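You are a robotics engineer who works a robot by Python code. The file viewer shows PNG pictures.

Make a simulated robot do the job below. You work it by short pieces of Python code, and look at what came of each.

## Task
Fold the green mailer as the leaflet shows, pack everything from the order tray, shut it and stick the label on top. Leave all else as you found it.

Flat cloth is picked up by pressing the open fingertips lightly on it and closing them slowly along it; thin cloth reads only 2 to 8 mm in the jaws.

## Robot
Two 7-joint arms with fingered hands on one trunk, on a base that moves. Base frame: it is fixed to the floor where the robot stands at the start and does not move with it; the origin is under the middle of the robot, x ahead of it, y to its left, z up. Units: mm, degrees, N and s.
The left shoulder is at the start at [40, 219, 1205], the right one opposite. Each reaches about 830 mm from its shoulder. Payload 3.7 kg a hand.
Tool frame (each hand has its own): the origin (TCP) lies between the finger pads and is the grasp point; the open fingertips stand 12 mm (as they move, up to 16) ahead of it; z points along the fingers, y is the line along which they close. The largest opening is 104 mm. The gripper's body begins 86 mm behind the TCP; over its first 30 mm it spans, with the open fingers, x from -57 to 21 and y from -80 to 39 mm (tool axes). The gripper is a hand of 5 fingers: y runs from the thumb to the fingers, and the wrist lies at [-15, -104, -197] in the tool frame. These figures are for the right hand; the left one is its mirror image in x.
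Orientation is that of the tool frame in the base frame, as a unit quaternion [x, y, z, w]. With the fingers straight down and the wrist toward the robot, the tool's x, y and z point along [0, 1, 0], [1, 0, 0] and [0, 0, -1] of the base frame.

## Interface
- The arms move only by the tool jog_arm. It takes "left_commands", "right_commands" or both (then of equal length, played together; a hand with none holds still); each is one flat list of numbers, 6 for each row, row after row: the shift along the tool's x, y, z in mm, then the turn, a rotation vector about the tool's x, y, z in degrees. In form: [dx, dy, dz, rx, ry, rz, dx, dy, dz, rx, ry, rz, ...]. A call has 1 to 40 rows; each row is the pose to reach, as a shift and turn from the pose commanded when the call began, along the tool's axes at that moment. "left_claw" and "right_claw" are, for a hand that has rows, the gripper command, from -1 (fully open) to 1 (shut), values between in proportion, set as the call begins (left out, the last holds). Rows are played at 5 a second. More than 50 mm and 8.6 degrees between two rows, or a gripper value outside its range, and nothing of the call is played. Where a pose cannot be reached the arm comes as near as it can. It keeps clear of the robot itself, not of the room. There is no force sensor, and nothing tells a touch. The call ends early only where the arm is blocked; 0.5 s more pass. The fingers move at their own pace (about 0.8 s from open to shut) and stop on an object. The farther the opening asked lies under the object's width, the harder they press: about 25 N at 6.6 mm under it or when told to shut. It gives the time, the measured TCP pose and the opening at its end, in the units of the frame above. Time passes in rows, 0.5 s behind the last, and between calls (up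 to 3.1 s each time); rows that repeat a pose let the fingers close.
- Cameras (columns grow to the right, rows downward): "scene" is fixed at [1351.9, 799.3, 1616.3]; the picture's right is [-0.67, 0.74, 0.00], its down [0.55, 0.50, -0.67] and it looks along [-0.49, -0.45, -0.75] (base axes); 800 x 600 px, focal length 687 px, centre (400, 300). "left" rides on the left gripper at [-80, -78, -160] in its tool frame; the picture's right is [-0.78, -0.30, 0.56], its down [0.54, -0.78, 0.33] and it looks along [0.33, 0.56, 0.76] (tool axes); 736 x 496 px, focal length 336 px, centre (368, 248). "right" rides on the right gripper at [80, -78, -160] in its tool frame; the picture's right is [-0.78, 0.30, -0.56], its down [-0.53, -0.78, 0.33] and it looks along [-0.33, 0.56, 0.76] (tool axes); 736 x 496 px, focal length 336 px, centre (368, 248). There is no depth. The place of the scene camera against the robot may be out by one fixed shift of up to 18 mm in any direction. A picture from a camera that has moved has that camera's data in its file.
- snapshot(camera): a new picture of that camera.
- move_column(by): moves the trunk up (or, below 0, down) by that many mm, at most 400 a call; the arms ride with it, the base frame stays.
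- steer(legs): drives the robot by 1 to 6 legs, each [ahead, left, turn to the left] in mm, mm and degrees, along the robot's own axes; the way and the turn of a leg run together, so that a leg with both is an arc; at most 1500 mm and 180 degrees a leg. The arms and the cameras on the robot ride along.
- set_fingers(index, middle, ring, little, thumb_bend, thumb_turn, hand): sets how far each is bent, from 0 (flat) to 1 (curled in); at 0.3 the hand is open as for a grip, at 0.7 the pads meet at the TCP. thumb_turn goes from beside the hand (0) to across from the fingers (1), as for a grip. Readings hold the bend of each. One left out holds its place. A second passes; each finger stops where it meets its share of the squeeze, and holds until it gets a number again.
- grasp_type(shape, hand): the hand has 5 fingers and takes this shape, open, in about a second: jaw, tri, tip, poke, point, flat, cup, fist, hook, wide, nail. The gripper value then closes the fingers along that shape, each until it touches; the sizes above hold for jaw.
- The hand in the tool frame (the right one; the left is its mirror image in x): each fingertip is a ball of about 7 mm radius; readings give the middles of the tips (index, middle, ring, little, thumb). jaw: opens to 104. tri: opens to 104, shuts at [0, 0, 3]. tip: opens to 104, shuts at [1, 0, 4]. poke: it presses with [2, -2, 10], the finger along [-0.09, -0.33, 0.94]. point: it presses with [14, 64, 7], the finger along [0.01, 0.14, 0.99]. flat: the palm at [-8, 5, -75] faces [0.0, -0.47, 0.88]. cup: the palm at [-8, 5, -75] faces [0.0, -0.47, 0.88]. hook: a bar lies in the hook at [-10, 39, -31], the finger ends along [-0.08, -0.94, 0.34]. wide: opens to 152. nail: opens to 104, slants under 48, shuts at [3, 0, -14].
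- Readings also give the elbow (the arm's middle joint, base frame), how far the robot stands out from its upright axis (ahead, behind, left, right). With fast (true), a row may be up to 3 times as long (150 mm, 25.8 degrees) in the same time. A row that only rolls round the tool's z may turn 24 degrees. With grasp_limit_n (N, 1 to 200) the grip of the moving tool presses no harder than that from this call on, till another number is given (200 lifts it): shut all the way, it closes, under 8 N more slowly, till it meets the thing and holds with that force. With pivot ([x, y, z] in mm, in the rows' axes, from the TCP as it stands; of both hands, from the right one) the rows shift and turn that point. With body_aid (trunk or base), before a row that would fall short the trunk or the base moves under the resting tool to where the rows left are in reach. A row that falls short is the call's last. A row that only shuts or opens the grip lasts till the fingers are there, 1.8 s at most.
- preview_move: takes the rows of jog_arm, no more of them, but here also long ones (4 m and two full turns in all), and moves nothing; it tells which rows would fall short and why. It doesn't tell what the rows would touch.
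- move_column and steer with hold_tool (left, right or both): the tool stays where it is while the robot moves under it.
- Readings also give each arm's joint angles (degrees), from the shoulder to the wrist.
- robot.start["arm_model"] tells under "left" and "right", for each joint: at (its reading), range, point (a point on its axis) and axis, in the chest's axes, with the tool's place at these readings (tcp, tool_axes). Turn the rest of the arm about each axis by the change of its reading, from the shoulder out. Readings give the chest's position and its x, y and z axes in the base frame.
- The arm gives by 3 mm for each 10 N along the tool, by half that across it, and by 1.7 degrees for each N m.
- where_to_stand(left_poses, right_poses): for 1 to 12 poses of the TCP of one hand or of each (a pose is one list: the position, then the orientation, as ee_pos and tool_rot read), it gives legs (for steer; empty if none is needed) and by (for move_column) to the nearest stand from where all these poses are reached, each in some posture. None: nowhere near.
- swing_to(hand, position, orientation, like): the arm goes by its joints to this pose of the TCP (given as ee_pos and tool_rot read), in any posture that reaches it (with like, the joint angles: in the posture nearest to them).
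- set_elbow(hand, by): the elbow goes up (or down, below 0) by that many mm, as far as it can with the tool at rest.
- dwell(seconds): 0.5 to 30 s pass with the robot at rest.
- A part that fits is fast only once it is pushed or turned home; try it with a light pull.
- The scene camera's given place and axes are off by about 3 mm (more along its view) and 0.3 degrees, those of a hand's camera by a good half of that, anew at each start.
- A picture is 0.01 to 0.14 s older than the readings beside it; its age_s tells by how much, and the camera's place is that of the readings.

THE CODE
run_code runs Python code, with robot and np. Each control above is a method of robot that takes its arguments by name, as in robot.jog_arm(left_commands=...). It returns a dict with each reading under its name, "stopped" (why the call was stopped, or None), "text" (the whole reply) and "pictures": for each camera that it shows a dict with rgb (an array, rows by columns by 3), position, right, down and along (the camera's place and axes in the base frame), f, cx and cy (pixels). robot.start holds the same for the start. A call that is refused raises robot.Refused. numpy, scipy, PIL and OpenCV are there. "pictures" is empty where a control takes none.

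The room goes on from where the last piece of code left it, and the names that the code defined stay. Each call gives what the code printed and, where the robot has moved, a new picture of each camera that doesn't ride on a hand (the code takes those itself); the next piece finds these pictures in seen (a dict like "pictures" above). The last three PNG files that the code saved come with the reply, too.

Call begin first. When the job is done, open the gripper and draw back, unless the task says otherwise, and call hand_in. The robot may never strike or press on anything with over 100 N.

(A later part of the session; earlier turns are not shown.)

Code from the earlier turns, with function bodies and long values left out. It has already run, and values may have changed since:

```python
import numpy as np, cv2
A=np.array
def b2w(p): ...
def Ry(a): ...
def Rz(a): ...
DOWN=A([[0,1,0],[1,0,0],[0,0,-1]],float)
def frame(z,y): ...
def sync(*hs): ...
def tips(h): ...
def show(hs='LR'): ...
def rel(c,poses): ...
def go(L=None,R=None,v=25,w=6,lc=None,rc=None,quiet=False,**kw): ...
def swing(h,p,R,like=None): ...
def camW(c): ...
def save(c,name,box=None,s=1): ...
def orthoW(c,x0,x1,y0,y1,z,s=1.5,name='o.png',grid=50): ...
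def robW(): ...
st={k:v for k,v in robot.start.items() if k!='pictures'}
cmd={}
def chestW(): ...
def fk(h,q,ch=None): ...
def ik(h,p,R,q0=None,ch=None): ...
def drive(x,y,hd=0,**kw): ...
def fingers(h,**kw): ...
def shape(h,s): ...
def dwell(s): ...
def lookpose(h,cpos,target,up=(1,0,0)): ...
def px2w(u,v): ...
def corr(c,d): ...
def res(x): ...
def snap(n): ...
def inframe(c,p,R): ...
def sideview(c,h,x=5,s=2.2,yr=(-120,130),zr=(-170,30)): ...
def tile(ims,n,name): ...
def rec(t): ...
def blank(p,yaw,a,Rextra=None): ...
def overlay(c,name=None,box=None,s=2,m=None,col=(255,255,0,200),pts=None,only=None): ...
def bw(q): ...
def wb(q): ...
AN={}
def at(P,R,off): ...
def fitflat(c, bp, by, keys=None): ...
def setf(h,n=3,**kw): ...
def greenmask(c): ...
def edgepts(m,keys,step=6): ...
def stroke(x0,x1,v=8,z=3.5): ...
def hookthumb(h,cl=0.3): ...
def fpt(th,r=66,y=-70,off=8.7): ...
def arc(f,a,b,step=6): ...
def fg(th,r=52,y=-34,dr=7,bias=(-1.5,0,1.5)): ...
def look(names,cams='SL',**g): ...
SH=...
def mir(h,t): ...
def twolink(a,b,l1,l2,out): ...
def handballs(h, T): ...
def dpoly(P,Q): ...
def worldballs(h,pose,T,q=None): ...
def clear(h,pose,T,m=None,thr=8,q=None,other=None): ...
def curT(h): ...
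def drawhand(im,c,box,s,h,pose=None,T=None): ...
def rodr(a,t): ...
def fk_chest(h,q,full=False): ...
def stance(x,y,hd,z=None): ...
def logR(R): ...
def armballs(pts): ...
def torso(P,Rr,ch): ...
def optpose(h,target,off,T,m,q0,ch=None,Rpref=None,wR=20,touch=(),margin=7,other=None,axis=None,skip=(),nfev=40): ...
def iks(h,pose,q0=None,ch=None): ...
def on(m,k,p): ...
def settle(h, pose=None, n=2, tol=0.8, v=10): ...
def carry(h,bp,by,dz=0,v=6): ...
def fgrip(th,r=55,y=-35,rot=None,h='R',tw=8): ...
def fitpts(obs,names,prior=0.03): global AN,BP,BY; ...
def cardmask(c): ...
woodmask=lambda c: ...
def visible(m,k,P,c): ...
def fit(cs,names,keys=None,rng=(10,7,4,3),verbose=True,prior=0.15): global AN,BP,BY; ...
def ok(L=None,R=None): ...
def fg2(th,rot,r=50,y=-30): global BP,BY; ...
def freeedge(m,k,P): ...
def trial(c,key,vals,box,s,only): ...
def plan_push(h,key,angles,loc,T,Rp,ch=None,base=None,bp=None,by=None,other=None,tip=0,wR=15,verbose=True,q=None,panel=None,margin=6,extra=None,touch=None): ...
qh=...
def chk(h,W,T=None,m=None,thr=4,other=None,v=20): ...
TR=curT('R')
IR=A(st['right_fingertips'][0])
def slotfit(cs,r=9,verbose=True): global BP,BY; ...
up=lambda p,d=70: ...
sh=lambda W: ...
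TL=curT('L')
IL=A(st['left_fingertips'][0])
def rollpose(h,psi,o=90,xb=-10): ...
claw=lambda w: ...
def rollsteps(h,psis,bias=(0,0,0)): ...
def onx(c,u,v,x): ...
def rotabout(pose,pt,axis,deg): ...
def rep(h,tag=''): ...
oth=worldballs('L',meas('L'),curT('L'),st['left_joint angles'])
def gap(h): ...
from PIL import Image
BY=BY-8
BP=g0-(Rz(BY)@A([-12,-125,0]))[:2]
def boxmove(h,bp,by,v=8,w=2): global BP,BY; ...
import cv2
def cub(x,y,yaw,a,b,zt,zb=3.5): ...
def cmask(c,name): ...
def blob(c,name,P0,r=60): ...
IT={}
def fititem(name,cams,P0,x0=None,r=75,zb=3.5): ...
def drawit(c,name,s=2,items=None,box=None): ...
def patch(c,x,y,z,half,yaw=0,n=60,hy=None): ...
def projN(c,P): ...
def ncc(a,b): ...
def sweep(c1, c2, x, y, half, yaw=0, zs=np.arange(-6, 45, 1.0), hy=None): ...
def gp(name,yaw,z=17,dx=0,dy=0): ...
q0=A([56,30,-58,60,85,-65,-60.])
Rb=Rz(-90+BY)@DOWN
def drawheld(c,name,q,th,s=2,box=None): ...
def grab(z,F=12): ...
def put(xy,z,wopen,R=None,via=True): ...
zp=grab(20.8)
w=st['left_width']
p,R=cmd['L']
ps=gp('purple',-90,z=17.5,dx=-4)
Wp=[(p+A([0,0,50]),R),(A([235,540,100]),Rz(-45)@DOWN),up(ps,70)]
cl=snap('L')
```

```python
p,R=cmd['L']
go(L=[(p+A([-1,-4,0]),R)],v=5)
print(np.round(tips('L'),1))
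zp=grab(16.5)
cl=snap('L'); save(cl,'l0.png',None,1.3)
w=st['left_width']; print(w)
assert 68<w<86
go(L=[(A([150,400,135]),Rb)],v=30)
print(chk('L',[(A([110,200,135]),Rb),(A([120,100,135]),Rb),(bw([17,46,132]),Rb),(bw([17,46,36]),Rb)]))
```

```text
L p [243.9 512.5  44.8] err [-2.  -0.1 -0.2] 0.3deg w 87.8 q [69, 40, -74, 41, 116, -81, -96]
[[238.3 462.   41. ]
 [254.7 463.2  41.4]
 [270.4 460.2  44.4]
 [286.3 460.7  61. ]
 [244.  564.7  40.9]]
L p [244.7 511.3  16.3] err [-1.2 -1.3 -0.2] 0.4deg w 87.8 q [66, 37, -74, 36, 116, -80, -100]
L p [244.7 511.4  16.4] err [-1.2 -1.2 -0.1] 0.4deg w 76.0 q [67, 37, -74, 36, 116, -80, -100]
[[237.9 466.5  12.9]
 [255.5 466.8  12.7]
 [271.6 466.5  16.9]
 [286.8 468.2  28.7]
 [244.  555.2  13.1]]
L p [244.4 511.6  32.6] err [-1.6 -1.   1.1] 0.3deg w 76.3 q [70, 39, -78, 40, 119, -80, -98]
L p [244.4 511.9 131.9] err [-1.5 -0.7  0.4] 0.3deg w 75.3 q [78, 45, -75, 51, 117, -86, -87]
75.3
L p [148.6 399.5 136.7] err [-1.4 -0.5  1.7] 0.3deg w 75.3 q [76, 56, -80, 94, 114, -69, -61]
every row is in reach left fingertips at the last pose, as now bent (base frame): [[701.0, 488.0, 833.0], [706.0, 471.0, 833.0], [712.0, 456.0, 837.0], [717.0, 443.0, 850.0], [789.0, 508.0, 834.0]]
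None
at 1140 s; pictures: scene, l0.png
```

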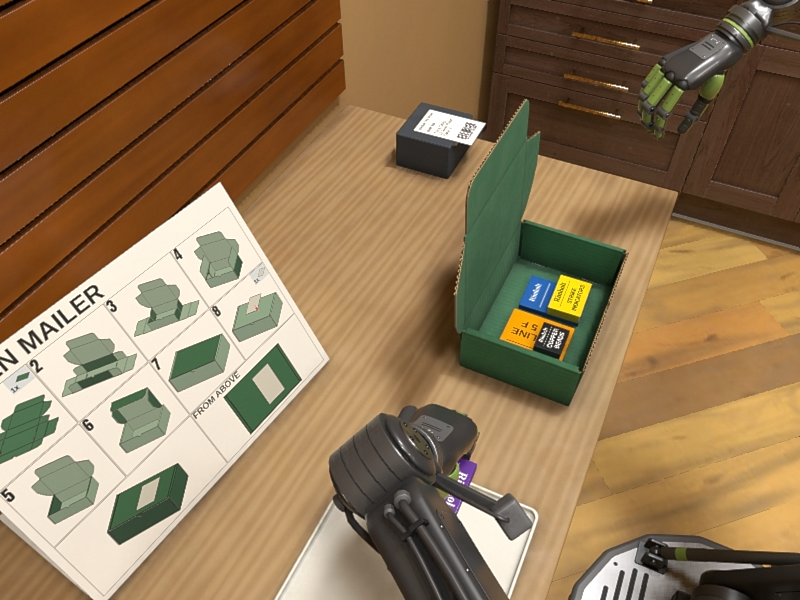

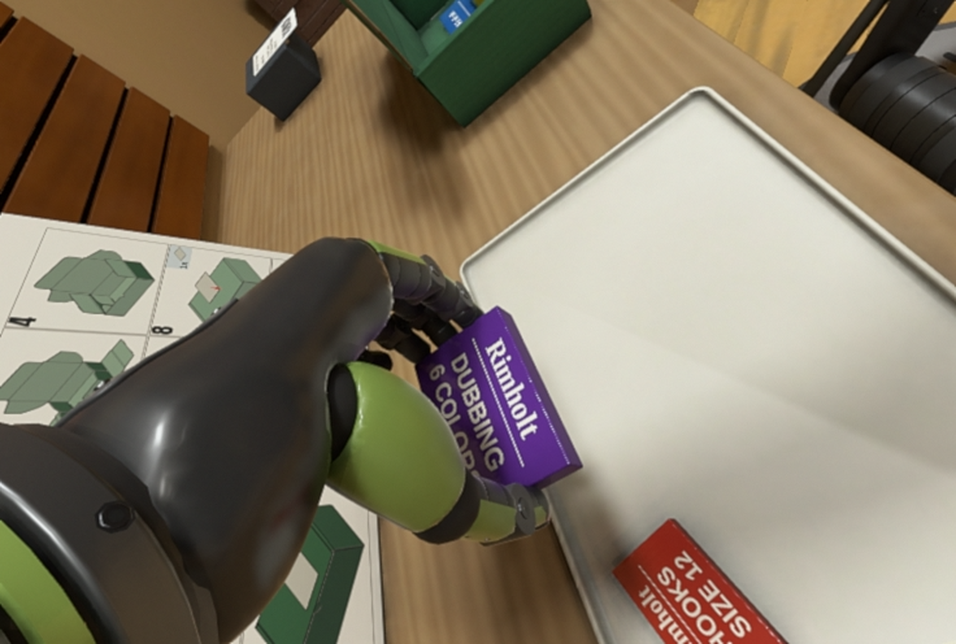

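```python
go(L=[(A([110,200,135]),Rb),(A([120,90,135]),Rb)],v=35)
put((18,44),zp+17.8,w+9,via=False)
cl=snap('L'); save(cl,'l1.png',None,1.3)
ps=gp('red',-73.5,z=17,dx=-3); ps=(ps[0]+A([0,-2,0]),ps[1])
go(L=[(A([115,90,140]),Rb),(A([110,200,140]),Rb),(A([170,450,135]),ps[1]),up(ps,90)],v=35,w=7,lc=claw(82))
go(L=[up(ps,28)],v=20); settle('L')
print(np.round(tips('L'),1))
cl=snap('L'); drawit(cl,'l.png',2,{k:v for k,v in IT.items() if k in('red',)})
```

```text
L p [117.4  88.6 136.9] err [-2.6 -1.4  1.9] 0.4deg w 76.2 q [80, 15, -86, 90, 93, -56, -20]
L p [157.2  61.8 133. ] err [-1.1 -2.   1. ] 0.2deg w 77.1 q [80, 8, -85, 76, 96, -58, -28]
L p [157.4  62.9  56. ] err [-1.  -0.9 -0.2] 0.2deg w 77.1 q [71, 6, -88, 71, 92, -52, -34]
L p [159.4  62.6  33.4] err [-1.1 -2.3 -0.3] 0.2deg w 75.8 q [69, 6, -88, 68, 92, -50, -37]
L p [159.1  62.3  33.2] err [-1.4 -2.6 -0.5] 0.2deg w 83.7 q [69, 6, -88, 68, 92, -50, -37]
[[13.  -5.  28.8]
 [30.9 -7.1 29.1]
 [46.6 -6.4 32.7]
 [61.  -7.6 48.3]
 [18.9 92.6 29.6]]
L p [158.3  63.3  58.8] err [-2.2 -1.7  0.1] 0.2deg w 84.3 q [73, 6, -88, 71, 94, -51, -34]
L p [159.4  63.9 134.9] err [-1.1 -1.1 -0.1] 0.1deg w 84.3 q [79, 8, -84, 76, 95, -58, -28]
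L p [230.2 607.2 107.4] err [ 0.1 -0.1  0.4] 0.4deg w 81.4 q [75, 54, -78, 47, 121, -80, -86]
L p [229.2 604.5  43.5] err [-0.9 -2.8 -1.5] 0.4deg w 81.4 q [68, 50, -76, 42, 121, -76, -92]
[[236.4 560.3  41.9]
 [251.6 564.8  41.9]
 [267.2 569.6  45.7]
 [282.3 572.9  61.2]
 [214.6 655.2  43.1]]
at 1157 s; pictures: scene, l1.png, l.png
```

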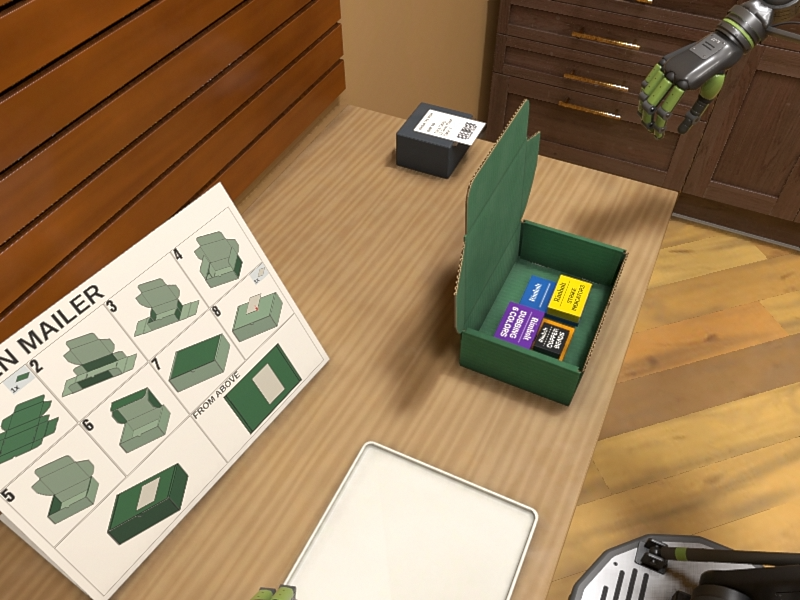

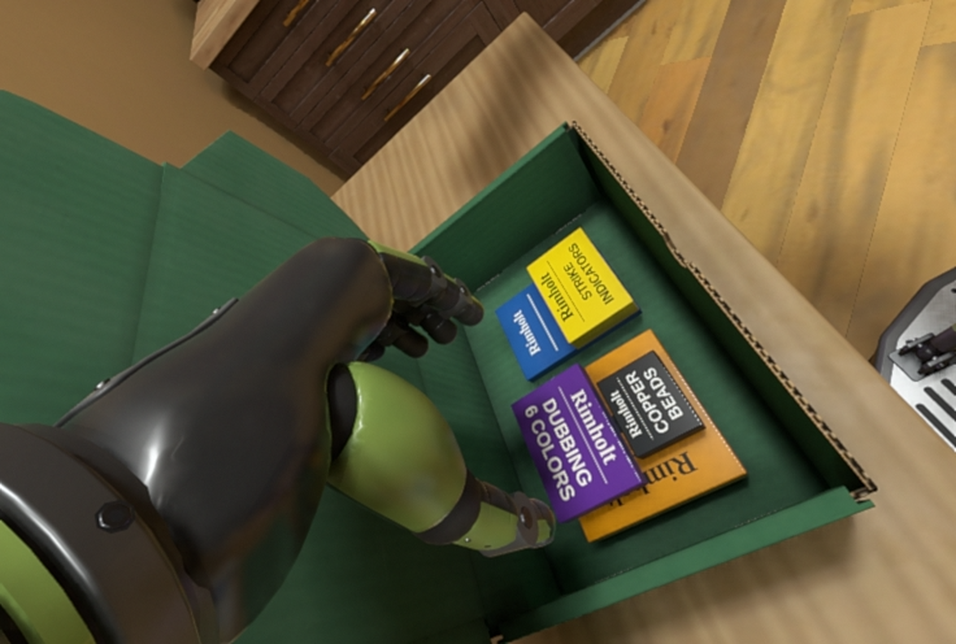

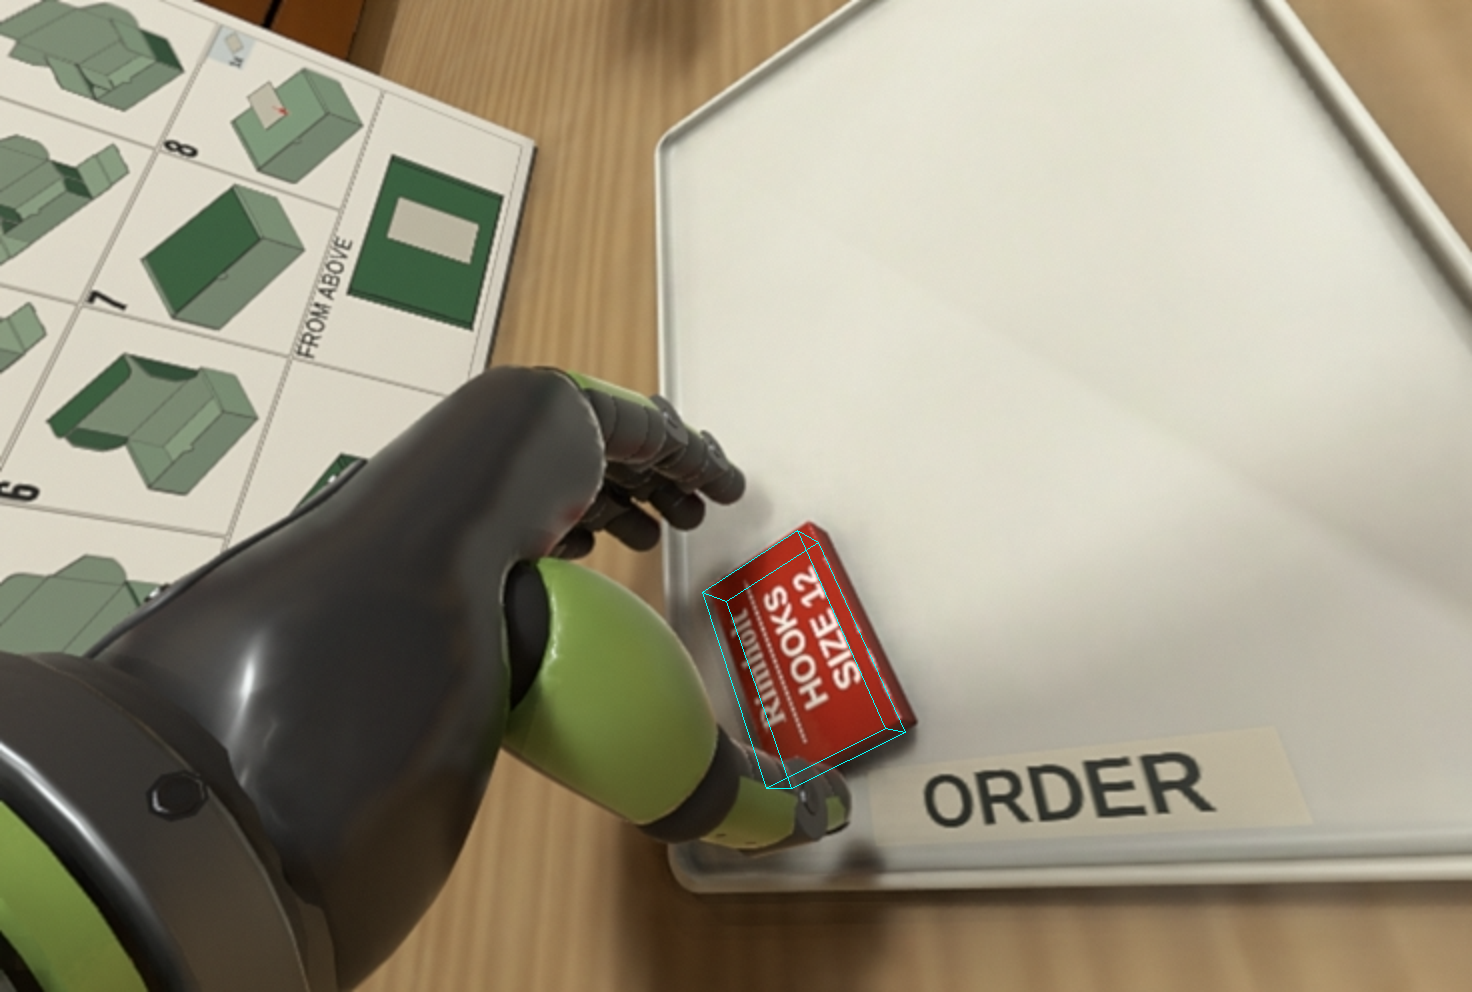

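```python
p,R=cmd['L']
go(L=[(p+A([-1.5,-3,0]),R)],v=5)
zp=grab(16.5)
w=st['left_width']; print(w)
assert 58<w<76
cl=snap('L'); save(cl,'l0.png',None,1.3)
go(L=[(A([150,400,135]),Rb),(A([110,200,135]),Rb),(A([120,60,135]),Rb)],v=35)
print(chk('L',[(bw([20,-54,132]),Rb),(bw([20,-54,28]),Rb)]))
put((20,-54),zp+10.8,w+8,via=False)
cl=snap('L'); save(cl,'l1.png',None,1.5)
```

```text
L p [227.7 604.5  44.2] err [-1.1 -1.4 -0.4] 0.4deg w 81.4 q [68, 51, -76, 42, 121, -76, -92]
L p [228.7 603.3  16.1] err [-0.1 -2.7 -0.4] 0.4deg w 81.4 q [66, 48, -77, 37, 123, -75, -96]
L p [228.5 603.6  16.2] err [-0.2 -2.4 -0.3] 0.4deg w 64.0 q [66, 48, -77, 37, 123, -75, -96]
[[233.8 563.6  12.5]
 [251.1 568.1  12.1]
 [265.7 572.7  16.6]
 [279.3 579.   28.3]
 [216.5 640.9  13.9]]
L p [227.6 605.4  30.4] err [-1.2 -0.5 -1.1] 0.4deg w 63.5 q [67, 49, -76, 40, 122, -75, -94]
L p [226.9 605.4 131.9] err [-1.8 -0.6  0.4] 0.4deg w 63.5 q [77, 56, -77, 50, 120, -82, -83]
63.5
L p [118.3  57.5 136.5] err [-1.7 -2.5  1.5] 0.2deg w 63.5 q [80, 10, -87, 86, 91, -55, -18]
  row 10 / 12 [159. -34.  45.] iR/midM:3 iR/midP:3 sR/midM:3 sR/midP:3
  row 11 / 12 [159. -34.  28.] iR/midM:1 iR/midP:1
every row is in reach left fingertips at the last pose, as now bent (base frame): [[611.0, 459.0, 825.0], [615.0, 443.0, 825.0], [621.0, 427.0, 829.0], [627.0, 414.0, 841.0], [689.0, 476.0, 826.0]]
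None
L p [158.2 -36.2 131.3] err [-0.5 -2.  -0.7] 0.1deg w 63.5 q [80, -11, -85, 56, 95, -57, -30]
L p [157.9 -34.9  48.3] err [-0.8 -0.7 -0.7] 0.2deg w 63.5 q [71, -13, -87, 48, 93, -51, -38]
L p [157.8 -35.1  26.7] err [-1.7 -1.5 -1. ] 0.2deg w 63.5 q [68, -14, -87, 44, 93, -50, -41]
L p [158.  -34.8  26.9] err [-1.5 -1.3 -0.8] 0.1deg w 72.7 q [68, -14, -87, 44, 93, -50, -41]
[[ 13.1 -98.3  22.7]
 [ 30.4 -97.7  23.4]
 [ 46.8 -97.5  26.6]
 [ 61.4 -94.5  38.7]
 [ 19.4 -10.5  23.9]]
L p [157.  -32.7  51.8] err [-2.5  0.8 -0.9] 0.1deg w 71.8 q [71, -13, -86, 49, 92, -52, -38]
L p [156.9 -34.1 135.7] err [-2.6 -0.5  0.7] 0.2deg w 71.8 q [80, -11, -84, 56, 95, -57, -30]
at 1176 s; pictures: scene, l0.png, l1.png
```

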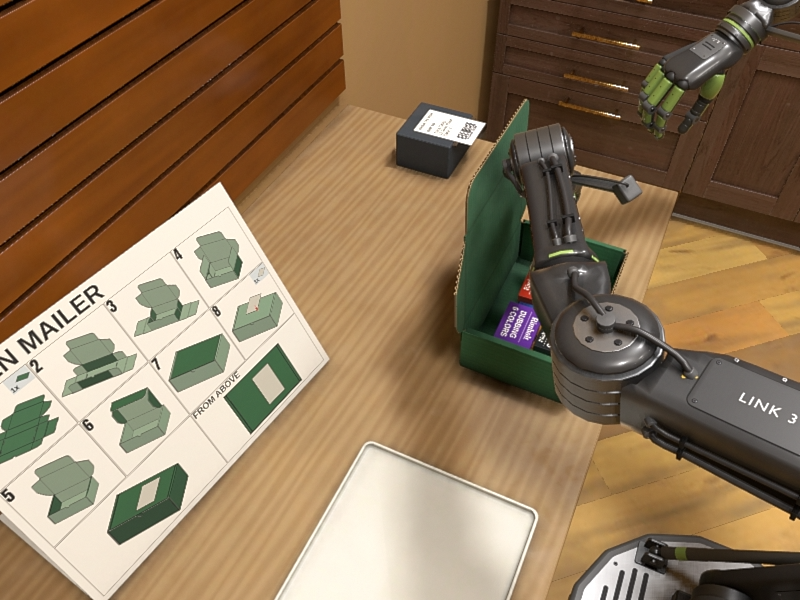

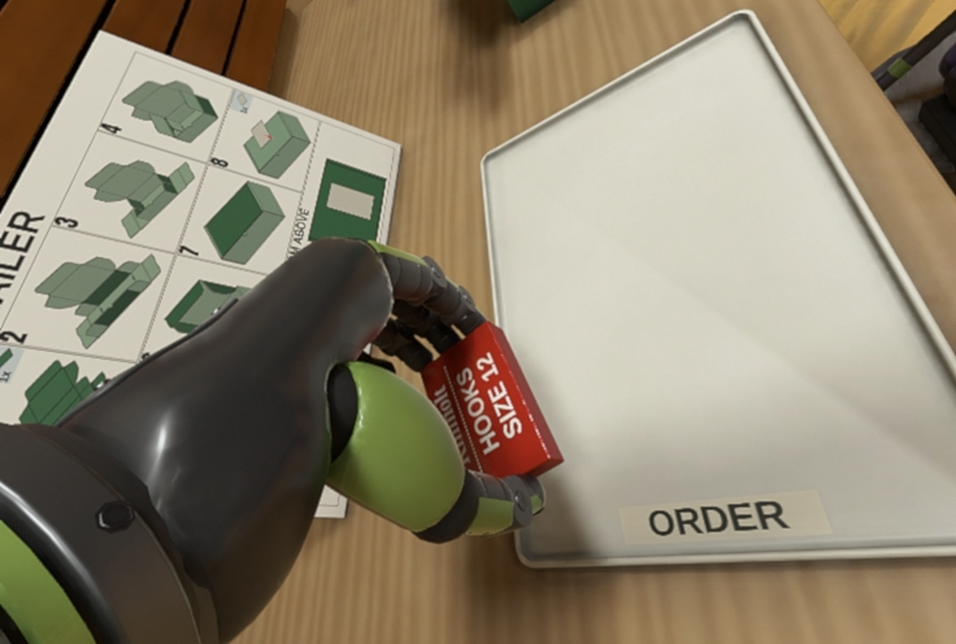

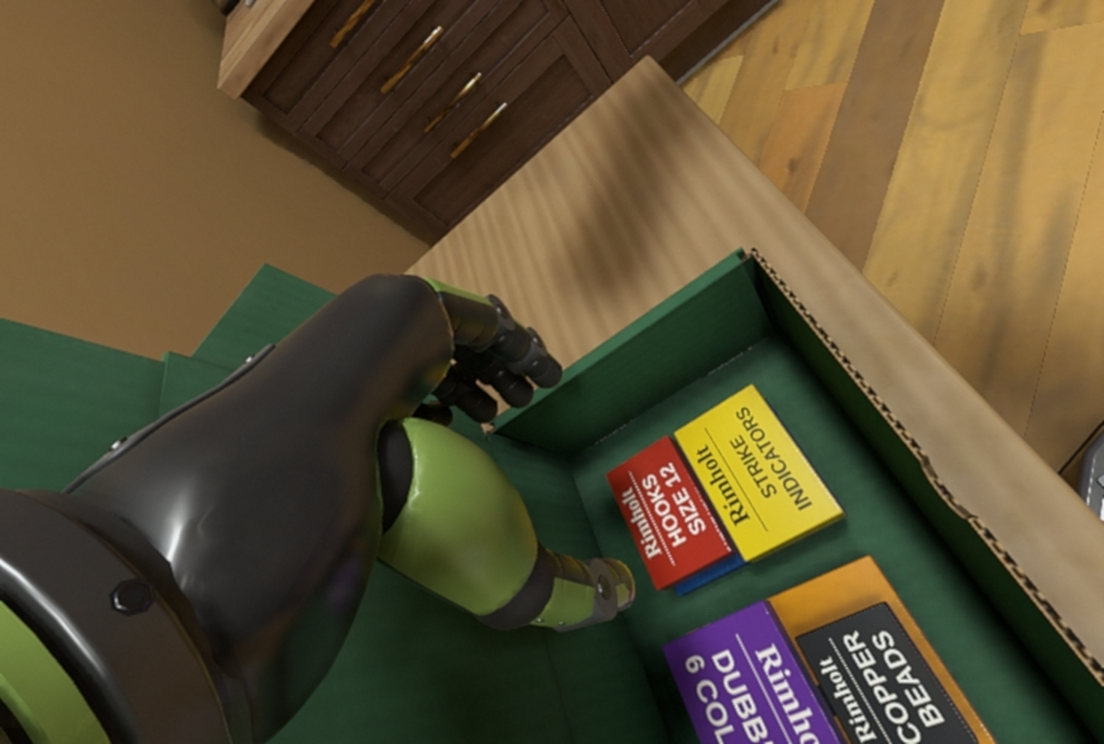

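```python
go(L=[(A([120,60,140]),Rb),(A([110,220,150]),Rb)],v=35,lc=claw(40),grasp_limit_n=200)
ps=(A([265,480,170]),Rz(-5)@frame([0.25,0,-0.97],[0.97,0,0.25]))
print(chk('L',[(A([150,400,170]),Rz(-40)@DOWN),ps]))
go(L=[(A([150,400,170]),Rz(-40)@DOWN),ps],v=30,w=7); dwell(0.5)
cl=snap('L'); save(cl,'l.png',None,2.5); cleaf=cl
m=blank(BP,BY,AN)
for k in ('lid','t','dL','dR','f'):
    print(k, m[k] if not isinstance(m[k],dict) else m[k].keys())
```

```text
L p [108.8 219.4 149.6] err [-1.2 -0.6 -0.4] 0.1deg w 38.6 q [80, 37, -84, 105, 99, -58, -28]
every row is in reach left fingertips at the last pose, as now bent (base frame): [[1173.0, 485.0, 974.0], [1190.0, 488.0, 974.0], [1206.0, 492.0, 978.0], [1220.0, 496.0, 990.0], [1168.0, 538.0, 961.0
None
L p [265.  478.8 170.5] err [-0.  -1.2  0.5] 0.2deg w 38.6 q [77, 64, -84, 106, 44, -49, 53]
lid [[223.52798577 -98.30351811  78.84723826]
 [227.43242935 135.66390552  78.84723826]
 [236.52029705 135.51224737 238.58886608]
 [232.61585347 -98.45517626 238.58886608]]
t [[232.71596741 -92.45601156 238.58886608]
 [236.42018311 129.51308266 238.58886608]
 [239.49039303 129.46184706 292.50149156]
 [240.14608935 124.45020864 305.48045695]
 [240.21345452 111.4472744  310.47236672]
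 [237.10992244 -74.52683156 310.47236672]
 [236.60873021 -87.52027773 305.48045695]
 [235.78617732 -92.50724716 292.50149156]]
dL [[227.60282687 135.66106193  81.84239378]
 [224.58912595 149.30407617  84.03003387]
 [221.25372086 167.80700245 100.26323416]
 [218.14933064 187.27698226 124.4971494 ]
 [216.27543136 201.8718842  150.65966722]
 [219.62658257 201.81596026 209.56439248]
 [236.12270284 135.51888241 231.60016986]]
dR [[ 223.69838329  -98.3063617    81.84239378]
 [ 223.78959408 -112.30823437   83.82714625]
 [ 224.66799774 -131.32336889   99.78499905]
 [ 225.99919567 -151.34608468  123.72907483]
 [ 227.4519875  -166.37070442  149.67421305]
 [ 230.80313871 -166.42662836  208.57893831]
 [ 232.21825926  -98.44854122  231.60016986]]
f [[  56.53844011 -103.51791387    1.        ]
 [  60.70985419  146.44728232    1.        ]
 [  56.6282179   146.51539658   78.89310371]
 [  54.70936743   31.53140633   78.89310371]
 [  55.06579757   21.52406589   68.90680836]
 [  54.3756543    11.53419064   78.89310371]
 [  52.45680382 -103.44979961   78.89310371]]
at 1182 s; pictures: scene, l.png
```

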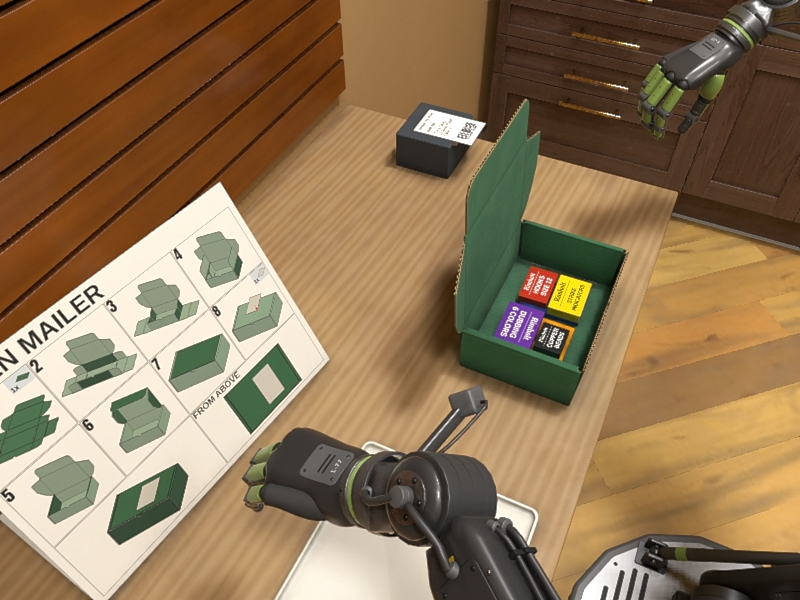

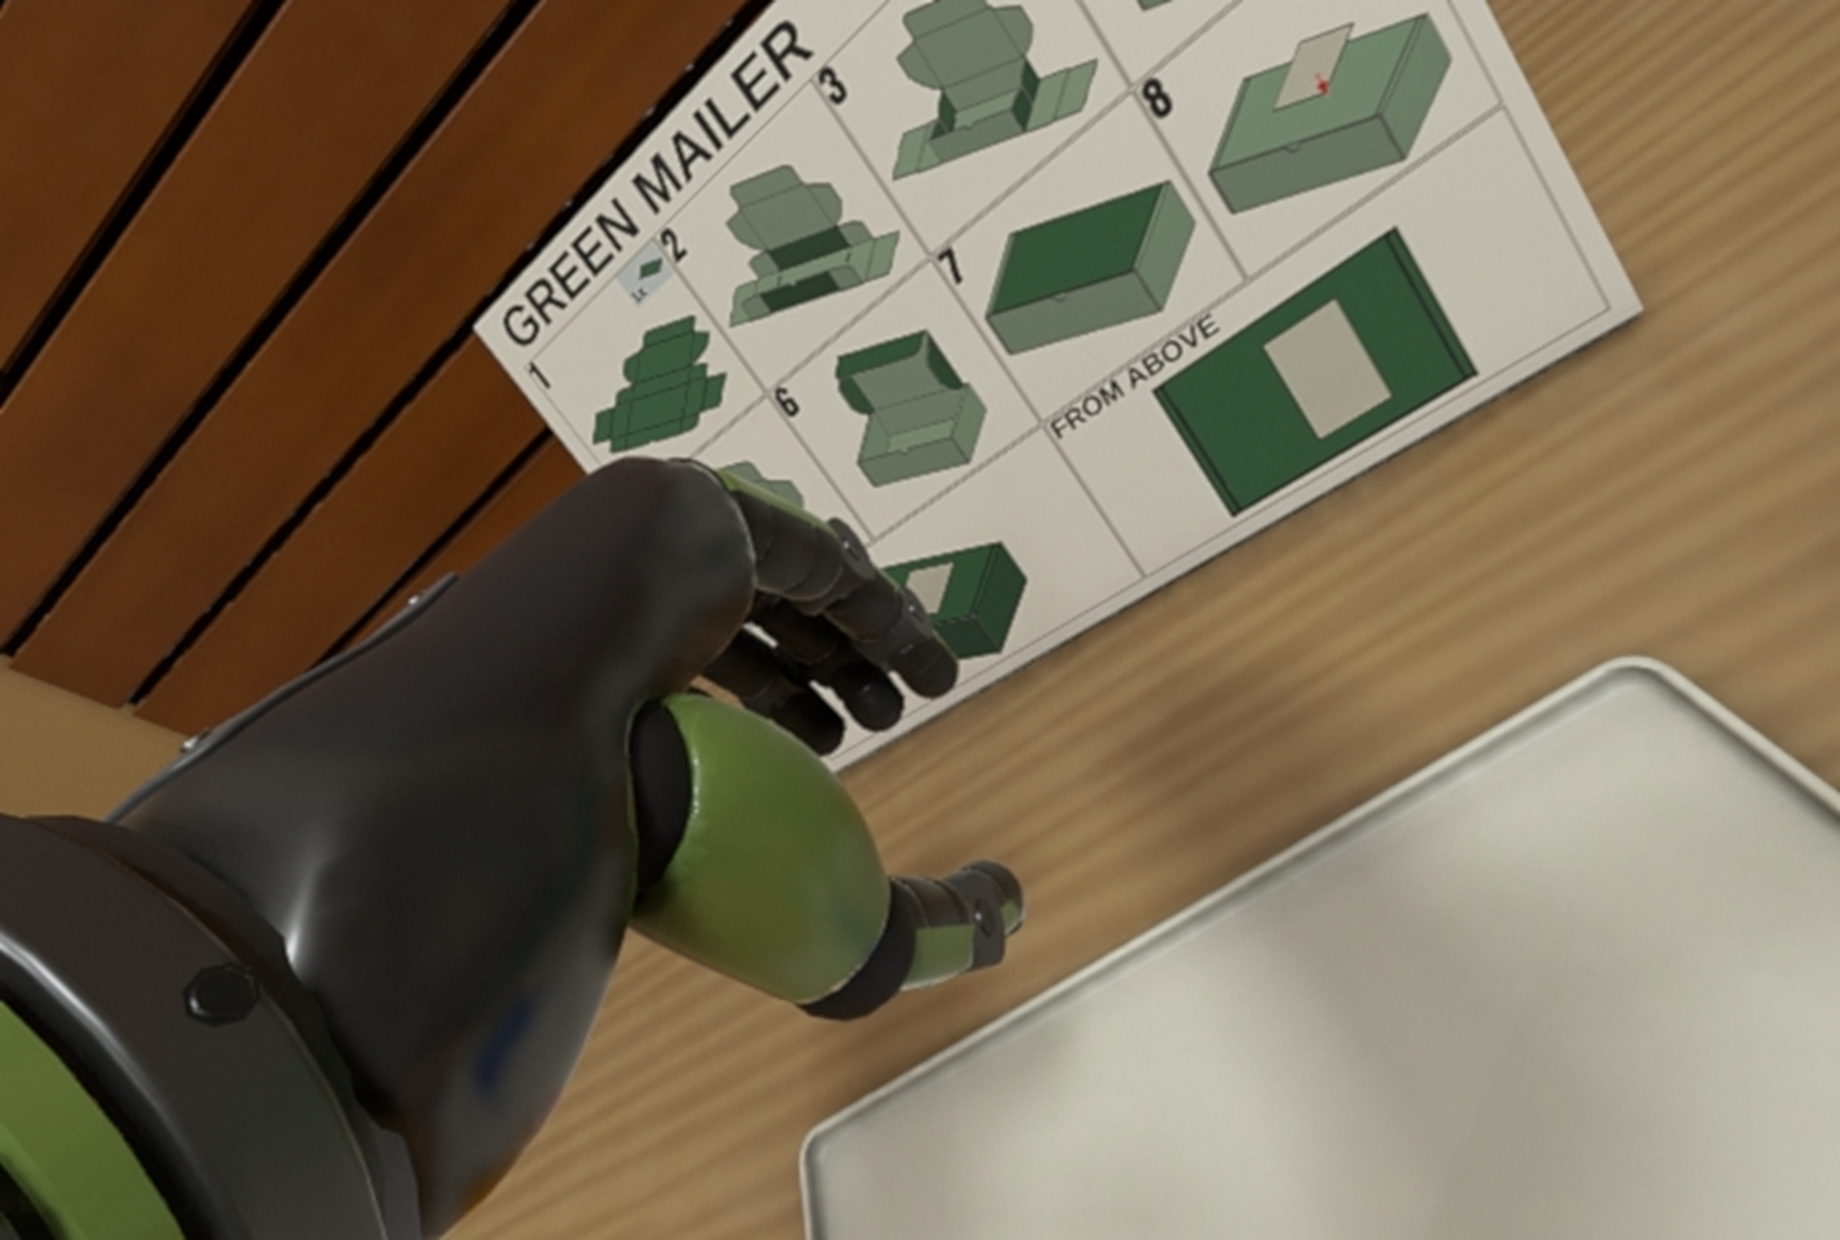

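```python
src=np.float32([[1153,390],[1396,228],[1478,374],[1234,516]])/2.5-0.3
dst=np.float32([[0,0],[256,0],[256,162],[0,162]])*4+40
Hm=cv2.getPerspectiveTransform(src,dst)
out=cv2.warpPerspective(cleaf['rgb'],Hm,(1104,728),flags=cv2.INTER_CUBIC)
Image.fromarray(out).save('a.png')
lab=np.float32([[1264,346],[1336,299],[1392,396],[1320,438]])/2.5-0.3
q=(cv2.perspectiveTransform(lab[None],Hm)[0]-40)/4-A([128,81]); print(np.round(q,1),q.mean(0))
save(cleaf,'b.png',(320,110,410,210),10)
```

```text
[[-17.8 -55.9]
 [ 56.9 -55.9]
 [ 56.4  56.1]
 [-17.8  55.3]] [19.43115234 -0.0963459 ]
at 1182 s; pictures: a.png, b.png
```

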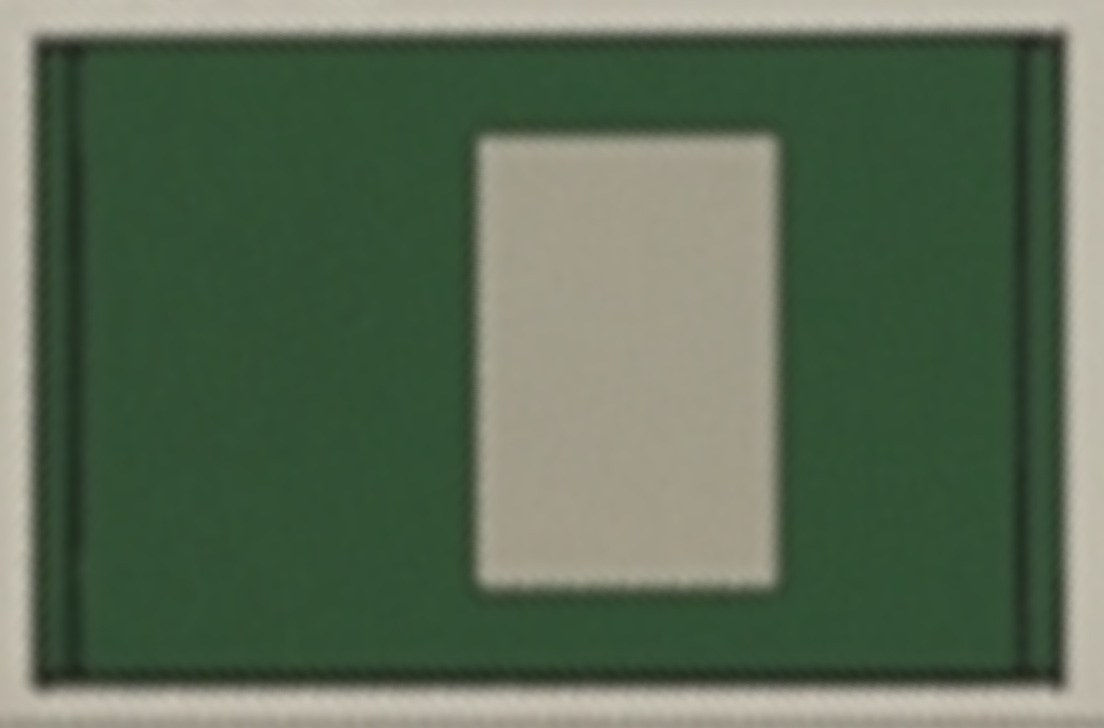

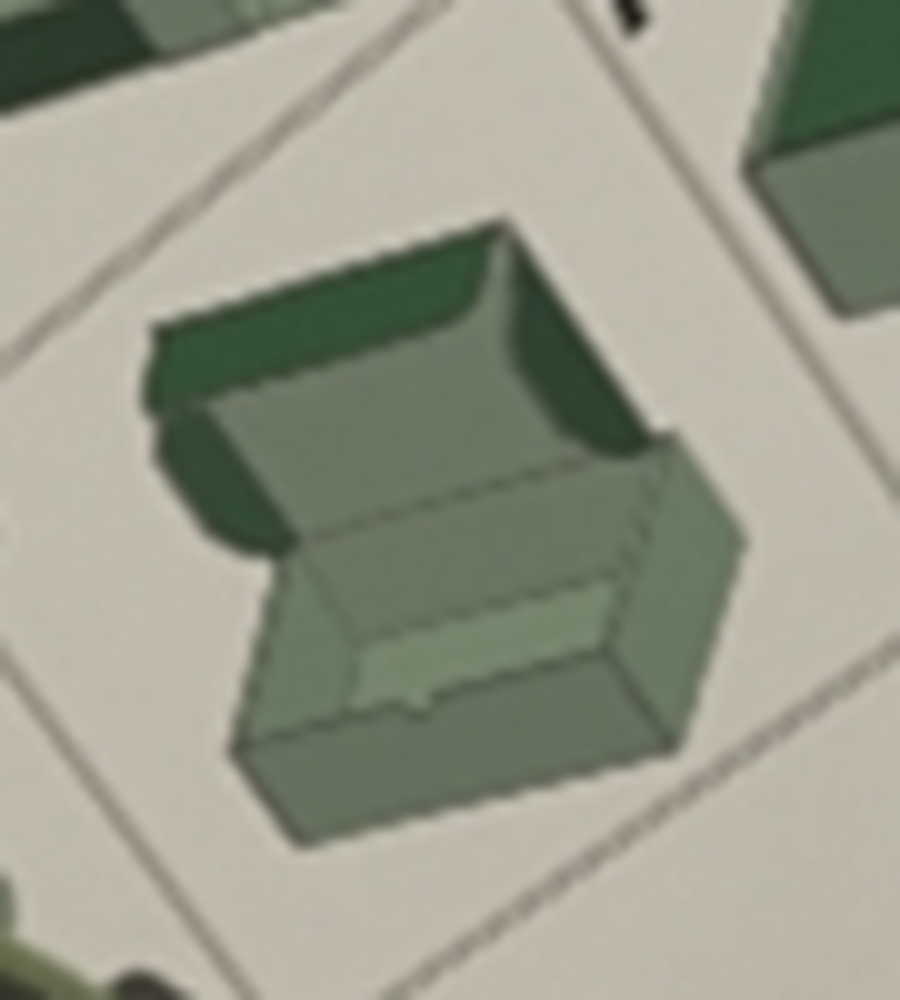

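```python
go(L=[(A([110,420,230]),Rz(-30)@DOWN)],v=35,w=7)
p,R=cmd['R']
go(R=[(A([80,-130,230]),R)],v=30)
drive(-325,20,0)
show()
for k in ('dR','dL','t','lid'):
    o=on(m,k,[0,0,0]); print(k,np.round(wb(o),1),[np.round(wb(on(m,k,e))-wb(o),2) for e in np.eye(3)])
print(st['trunk travel left (down, up)'], b2w(A(st['chest position'])))
print(np.round(TR,1),np.round(IR,1)); print(np.round(TL,1),np.round(IL,1))
import dis
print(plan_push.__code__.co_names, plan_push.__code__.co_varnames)
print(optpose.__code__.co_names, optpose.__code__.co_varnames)
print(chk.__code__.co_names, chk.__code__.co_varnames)
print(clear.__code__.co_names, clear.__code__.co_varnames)
```

```text
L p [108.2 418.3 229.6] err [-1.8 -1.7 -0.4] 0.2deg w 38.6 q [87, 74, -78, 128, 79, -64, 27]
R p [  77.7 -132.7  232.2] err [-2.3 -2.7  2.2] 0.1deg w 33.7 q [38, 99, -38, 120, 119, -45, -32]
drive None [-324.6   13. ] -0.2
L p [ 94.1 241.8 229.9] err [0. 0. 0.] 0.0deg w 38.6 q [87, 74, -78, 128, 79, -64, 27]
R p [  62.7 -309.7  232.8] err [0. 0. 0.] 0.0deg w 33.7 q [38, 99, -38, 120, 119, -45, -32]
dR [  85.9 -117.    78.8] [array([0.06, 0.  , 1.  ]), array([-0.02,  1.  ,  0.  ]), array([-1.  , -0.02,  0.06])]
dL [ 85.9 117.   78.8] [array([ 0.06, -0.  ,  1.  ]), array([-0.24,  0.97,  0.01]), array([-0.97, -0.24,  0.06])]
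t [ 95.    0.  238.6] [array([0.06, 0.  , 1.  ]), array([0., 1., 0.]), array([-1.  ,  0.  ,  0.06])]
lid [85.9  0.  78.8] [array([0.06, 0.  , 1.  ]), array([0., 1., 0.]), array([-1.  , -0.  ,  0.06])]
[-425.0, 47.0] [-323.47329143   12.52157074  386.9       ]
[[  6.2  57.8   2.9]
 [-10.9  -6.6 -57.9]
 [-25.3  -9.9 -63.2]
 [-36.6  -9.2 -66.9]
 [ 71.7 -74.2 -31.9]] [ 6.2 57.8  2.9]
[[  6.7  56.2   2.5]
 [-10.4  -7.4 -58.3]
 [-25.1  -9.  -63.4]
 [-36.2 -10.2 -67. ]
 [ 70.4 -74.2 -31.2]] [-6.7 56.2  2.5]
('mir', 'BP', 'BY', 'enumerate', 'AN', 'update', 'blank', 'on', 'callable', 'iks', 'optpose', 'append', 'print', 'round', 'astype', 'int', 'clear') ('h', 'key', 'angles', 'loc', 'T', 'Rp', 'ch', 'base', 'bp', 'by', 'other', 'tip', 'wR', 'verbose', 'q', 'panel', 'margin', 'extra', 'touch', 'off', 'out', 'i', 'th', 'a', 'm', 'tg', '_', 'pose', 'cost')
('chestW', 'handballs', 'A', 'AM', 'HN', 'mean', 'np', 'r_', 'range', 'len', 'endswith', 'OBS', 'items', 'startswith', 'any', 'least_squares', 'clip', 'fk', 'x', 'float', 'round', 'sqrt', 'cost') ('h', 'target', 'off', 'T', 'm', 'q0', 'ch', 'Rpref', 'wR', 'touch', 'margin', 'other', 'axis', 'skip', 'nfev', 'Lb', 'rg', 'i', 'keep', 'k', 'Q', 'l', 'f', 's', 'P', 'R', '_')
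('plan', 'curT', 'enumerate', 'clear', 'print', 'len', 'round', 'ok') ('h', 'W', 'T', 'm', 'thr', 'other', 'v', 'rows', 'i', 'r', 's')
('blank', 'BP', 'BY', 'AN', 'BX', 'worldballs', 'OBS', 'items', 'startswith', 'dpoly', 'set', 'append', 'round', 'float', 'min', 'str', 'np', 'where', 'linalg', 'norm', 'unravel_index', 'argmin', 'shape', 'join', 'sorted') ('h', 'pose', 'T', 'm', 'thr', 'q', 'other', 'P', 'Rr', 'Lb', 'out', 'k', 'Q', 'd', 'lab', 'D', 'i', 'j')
at 1188 s; pictures: scene
```

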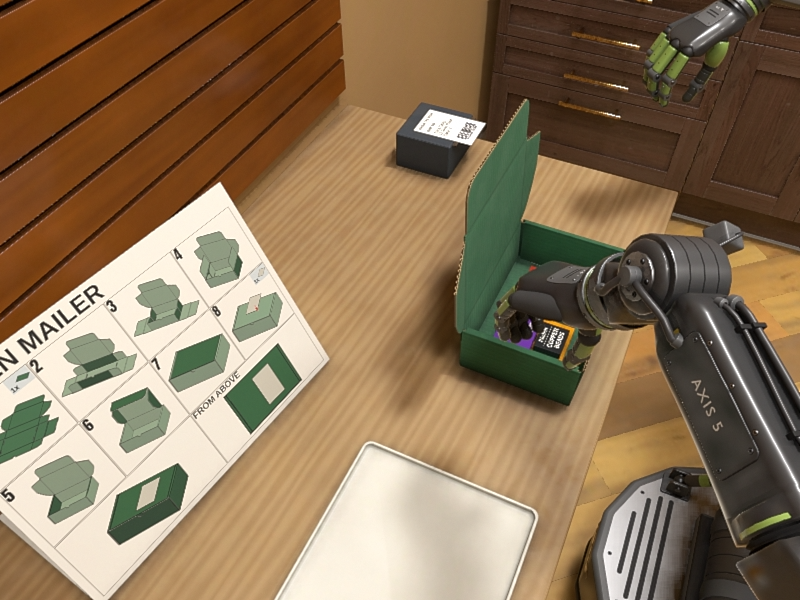

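```python
r=robot.move_column(by=45); st.update({k:v for k,v in r.items() if k!='pictures'}); sync(); show()
def tgrip(h,al,y,r=45,th=None,tw=8,hinge=None):
    # hand pitched by al, pinching the tuck (bent forward th from vertical) r from its hinge
    th=al if th is None else th
    H=wb(on(blank(BP,BY,AN),'t',[0,0,0])) if hinge is None else hinge
    P=bw([H[0]-r*np.sin(np.radians(th)),y,H[2]+r*np.cos(np.radians(th))])
    R=Rz(BY)@Ry(-al)@DOWN@Rz(tw if h=='L' else -tw)
    return at(P,R,A([0,0,4]))
print(np.round(tgrip('L',30,0)[1],2))
qL=A(st['left_joint angles']); qR=A(st['right_joint angles'])
for al in (0,15,30,45,60,75,90,100):
    ps=tgrip('L',al,-10); q,e=iks('L',ps,A([60,30,-50,90,40,-90,30.])); print(al,np.round(q),e,clear('L',ps,SH['jaw'](2),None,8,q))
```

```text
L p [ 93.8 242.8 274.3] err [0. 0. 0.] 0.0deg w 38.6 q [88, 74, -78, 128, 80, -64, 27]
R p [  61.9 -307.5  276.1] err [0. 0. 0.] 0.0deg w 33.7 q [38, 99, -38, 120, 119, -46, -32]
[[ 0.14  0.86  0.5 ]
 [ 0.99 -0.15 -0.01]
 [ 0.07  0.5  -0.87]]
0 [ 77.  13. -62.  89.  44. -94.  53.] 0.3 t/indT:-4 t/indM:-2 t/midT:-2 t/rinT:1 t/midM:3 t/thT:3 t/litT:5 t/rinM:5 t/litM:6
15 [ 70.  16. -63. 105.  26. -93.  58.] 0.3 t/midM:-9 t/rinM:-8 t/litM:-5 t/litT:-5 t/rinT:-5 t/indM:-4 t/midT:-3 t/indT:-1 t/indP:5
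30 [ 62.  18. -66. 115.   5. -91.  61.] 0.3 t/midM:6 t/rinM:7 t/rinT:8
45 [ 49.  18. -66. 119. -21. -84.  59.] 0.3 
60 [ 39.  19. -69. 117. -47. -74.  66.] 0.4 
75 [ 36.  21. -76. 109. -71. -71.  82.] 0.5 
90 [  26.   17.  -69.   95. -100.  -66.  100.] 0.6 
100 [  19.   10.  -58.   83. -125.  -65.  117.] 0.6 f/wrist:0 f/fore:7
at 1190 s; pictures: scene
```

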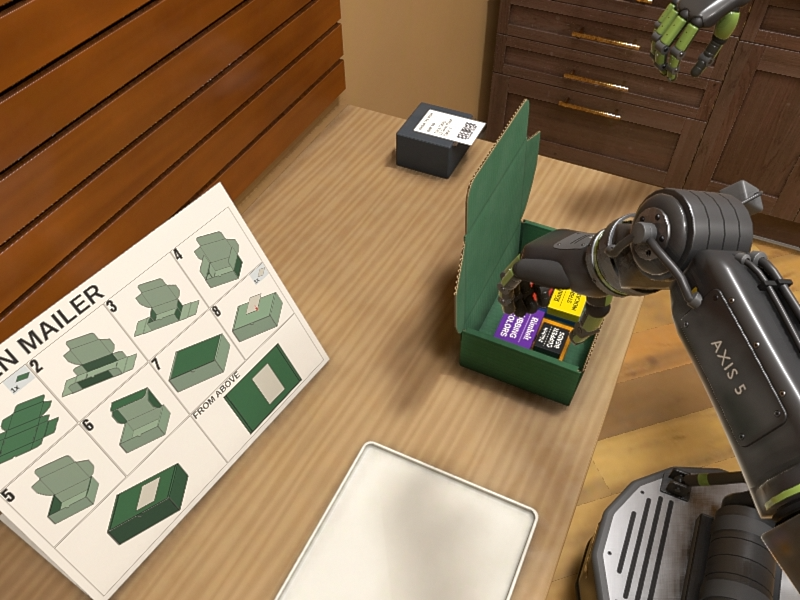

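```python
setf('R',n=4,index=.3,middle=1,ring=1,little=1,thumb_bend=0,thumb_turn=.5)
TRr=curT('R'); print(np.round(TRr,1))
cs=snap('S'); cl=snap('L'); cr=snap('R')
fit([cs,cl,cr],['x','y','yaw','lid','dL','dR','t'])
hold=tgrip('L',0,-25,r=45,th=-3.6)
qh,e=iks('L',hold,A([77,13,-62,89,44,-94,53.]))
oth=worldballs('L',hold,SH['jaw'](2),qh)
print(type(oth),len(oth))
def RpR(a): 
    return frame([0.15+0.35*a/115,0.8,-0.5],[1,-0.2,0.2])
angs=[-8,0,15,30,45,60,75,90,105,120]
PR=plan_push('R','dR',angs,[105,-52,-8.5],TRr,RpR,other=oth,q=A(st['right_joint angles']))
```

```text
[[  6.4  57.4   3.1]
 [ -9.2  -6.4 -57.3]
 [-24.7  -9.8 -61.8]
 [-36.1  -9.8 -66.9]
 [ 71.2 -73.3 -31.8]]
Traceback (most recent call last):
  File "code146", line 4, in <module>
    fit([cs,cl,cr],['x','y','yaw','lid','dL','dR','t'])
    ~~~^^^^^^^^^^^^^^^^^^^^^^^^^^^^^^^^^^^^^^^^^^^^^^^^
ValueError: too many values to unpack (expected 2)
at 1194 s; pictures: scene
```

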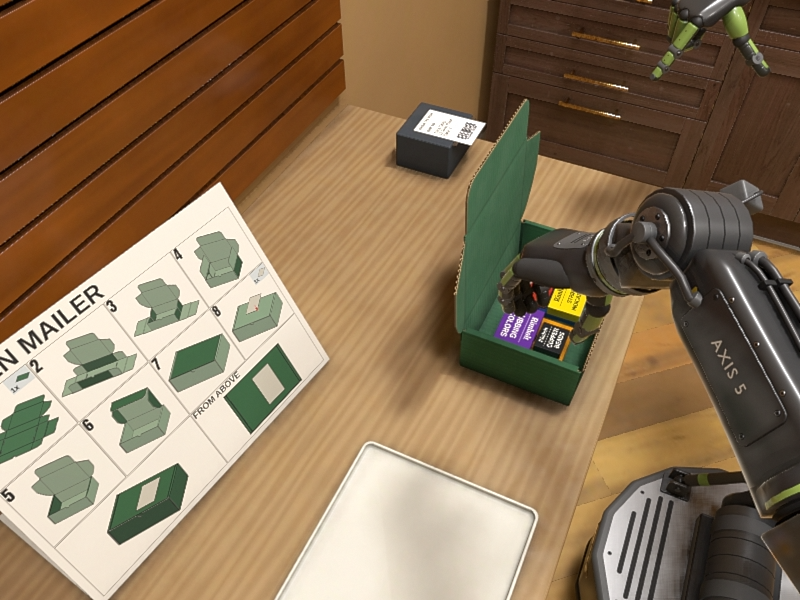

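```python
import traceback,types
def gl(f):
    s=set(f.__code__.co_names)
    for c in f.__code__.co_consts:
        if isinstance(c,types.CodeType):
            s|=set(c.co_names)
            for c2 in c.co_consts:
                if isinstance(c2,types.CodeType): s|=set(c2.co_names)
    return sorted(n for n in s if n in globals())
for f in (fit,look,overlay,trial,blank,on,worldballs,handballs): print(f.__name__,gl(f))
try: fit([cs,cl,cr],['x','y','yaw','lid','dL','dR','t'])
except Exception: traceback.print_exc()
allf=[v for v in globals().values() if isinstance(v,types.FunctionType) and v.__code__.co_filename.startswith('code')]
mine={'init','use','dirs','patch','ncc','sweep','blob','cub','put','grab','gp','V','VS','lab','src','dst','m','IT','out','x','im','w','r','q','e','picks','q0','Rb','pl','ps','Wp','W','p','R','ims','c','k','o','n','z','u','v','name','vi','ch','y','yaw','sx','sy','al','f','i','Hm','cmask','projN','poses','pr','p2','g0','pg','Rg','nm','P0','zp','qL','qR','prs'}
for f in allf:
    num=int(f.__code__.co_filename[4:]) if f.__code__.co_filename[4:].isdigit() else 0
    hit=[n for n in gl(f) if n in mine]
    if hit and num<128: print(f.__name__,f.__code__.co_filename,hit)
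```

```text
fit ['A', 'AN', 'BP', 'BX', 'BY', 'HN', 'T', 'blank', 'cardmask', 'curT', 'edgepts', 'freeedge', 'least_squares', 'meas', 'ndi', 'np', 'proj', 'projN', 'ray', 'shape', 'st', 'unit', 'visible', 'worldballs', 'x']
look ['AN', 'fit', 'snap']
overlay ['AN', 'BP', 'BX', 'BY', 'ImageDraw', 'blank', 'np', 'proj', 'save', 'shape']
trial ['AN', 'BP', 'BY', 'ImageDraw', 'blank', 'np', 'projN', 'save']
blank ['A', 'Rx', 'Ry', 'Rz', 'T', 'np']
on ['np']
worldballs ['T', 'fk', 'handballs', 'np']
handballs ['A', 'FL', 'MCP', 'mir', 'np', 'twolink', 'unit']
Traceback (most recent call last):
  File "code147", line 11, in <module>
    try: fit([cs,cl,cr],['x','y','yaw','lid','dL','dR','t'])
         ~~~^^^^^^^^^^^^^^^^^^^^^^^^^^^^^^^^^^^^^^^^^^^^^^^^
  File "<string>", line 25, in fit
ValueError: too many values to unpack (expected 2)
<lambda> code87 ['e']
patch code124 ['projN']
rec code17 ['ims']
fitpts code49 ['x']
trial code65 ['projN']
slotfit code84 ['x']
blob code123 ['cmask']
fititem code123 ['blob', 'cub', 'dirs', 'x']
drawit code123 ['IT', 'cub']
sweep code125 ['ncc', 'patch']
gp code126 ['IT']
at 1194 s; pictures: none, as the robot has not moved
```

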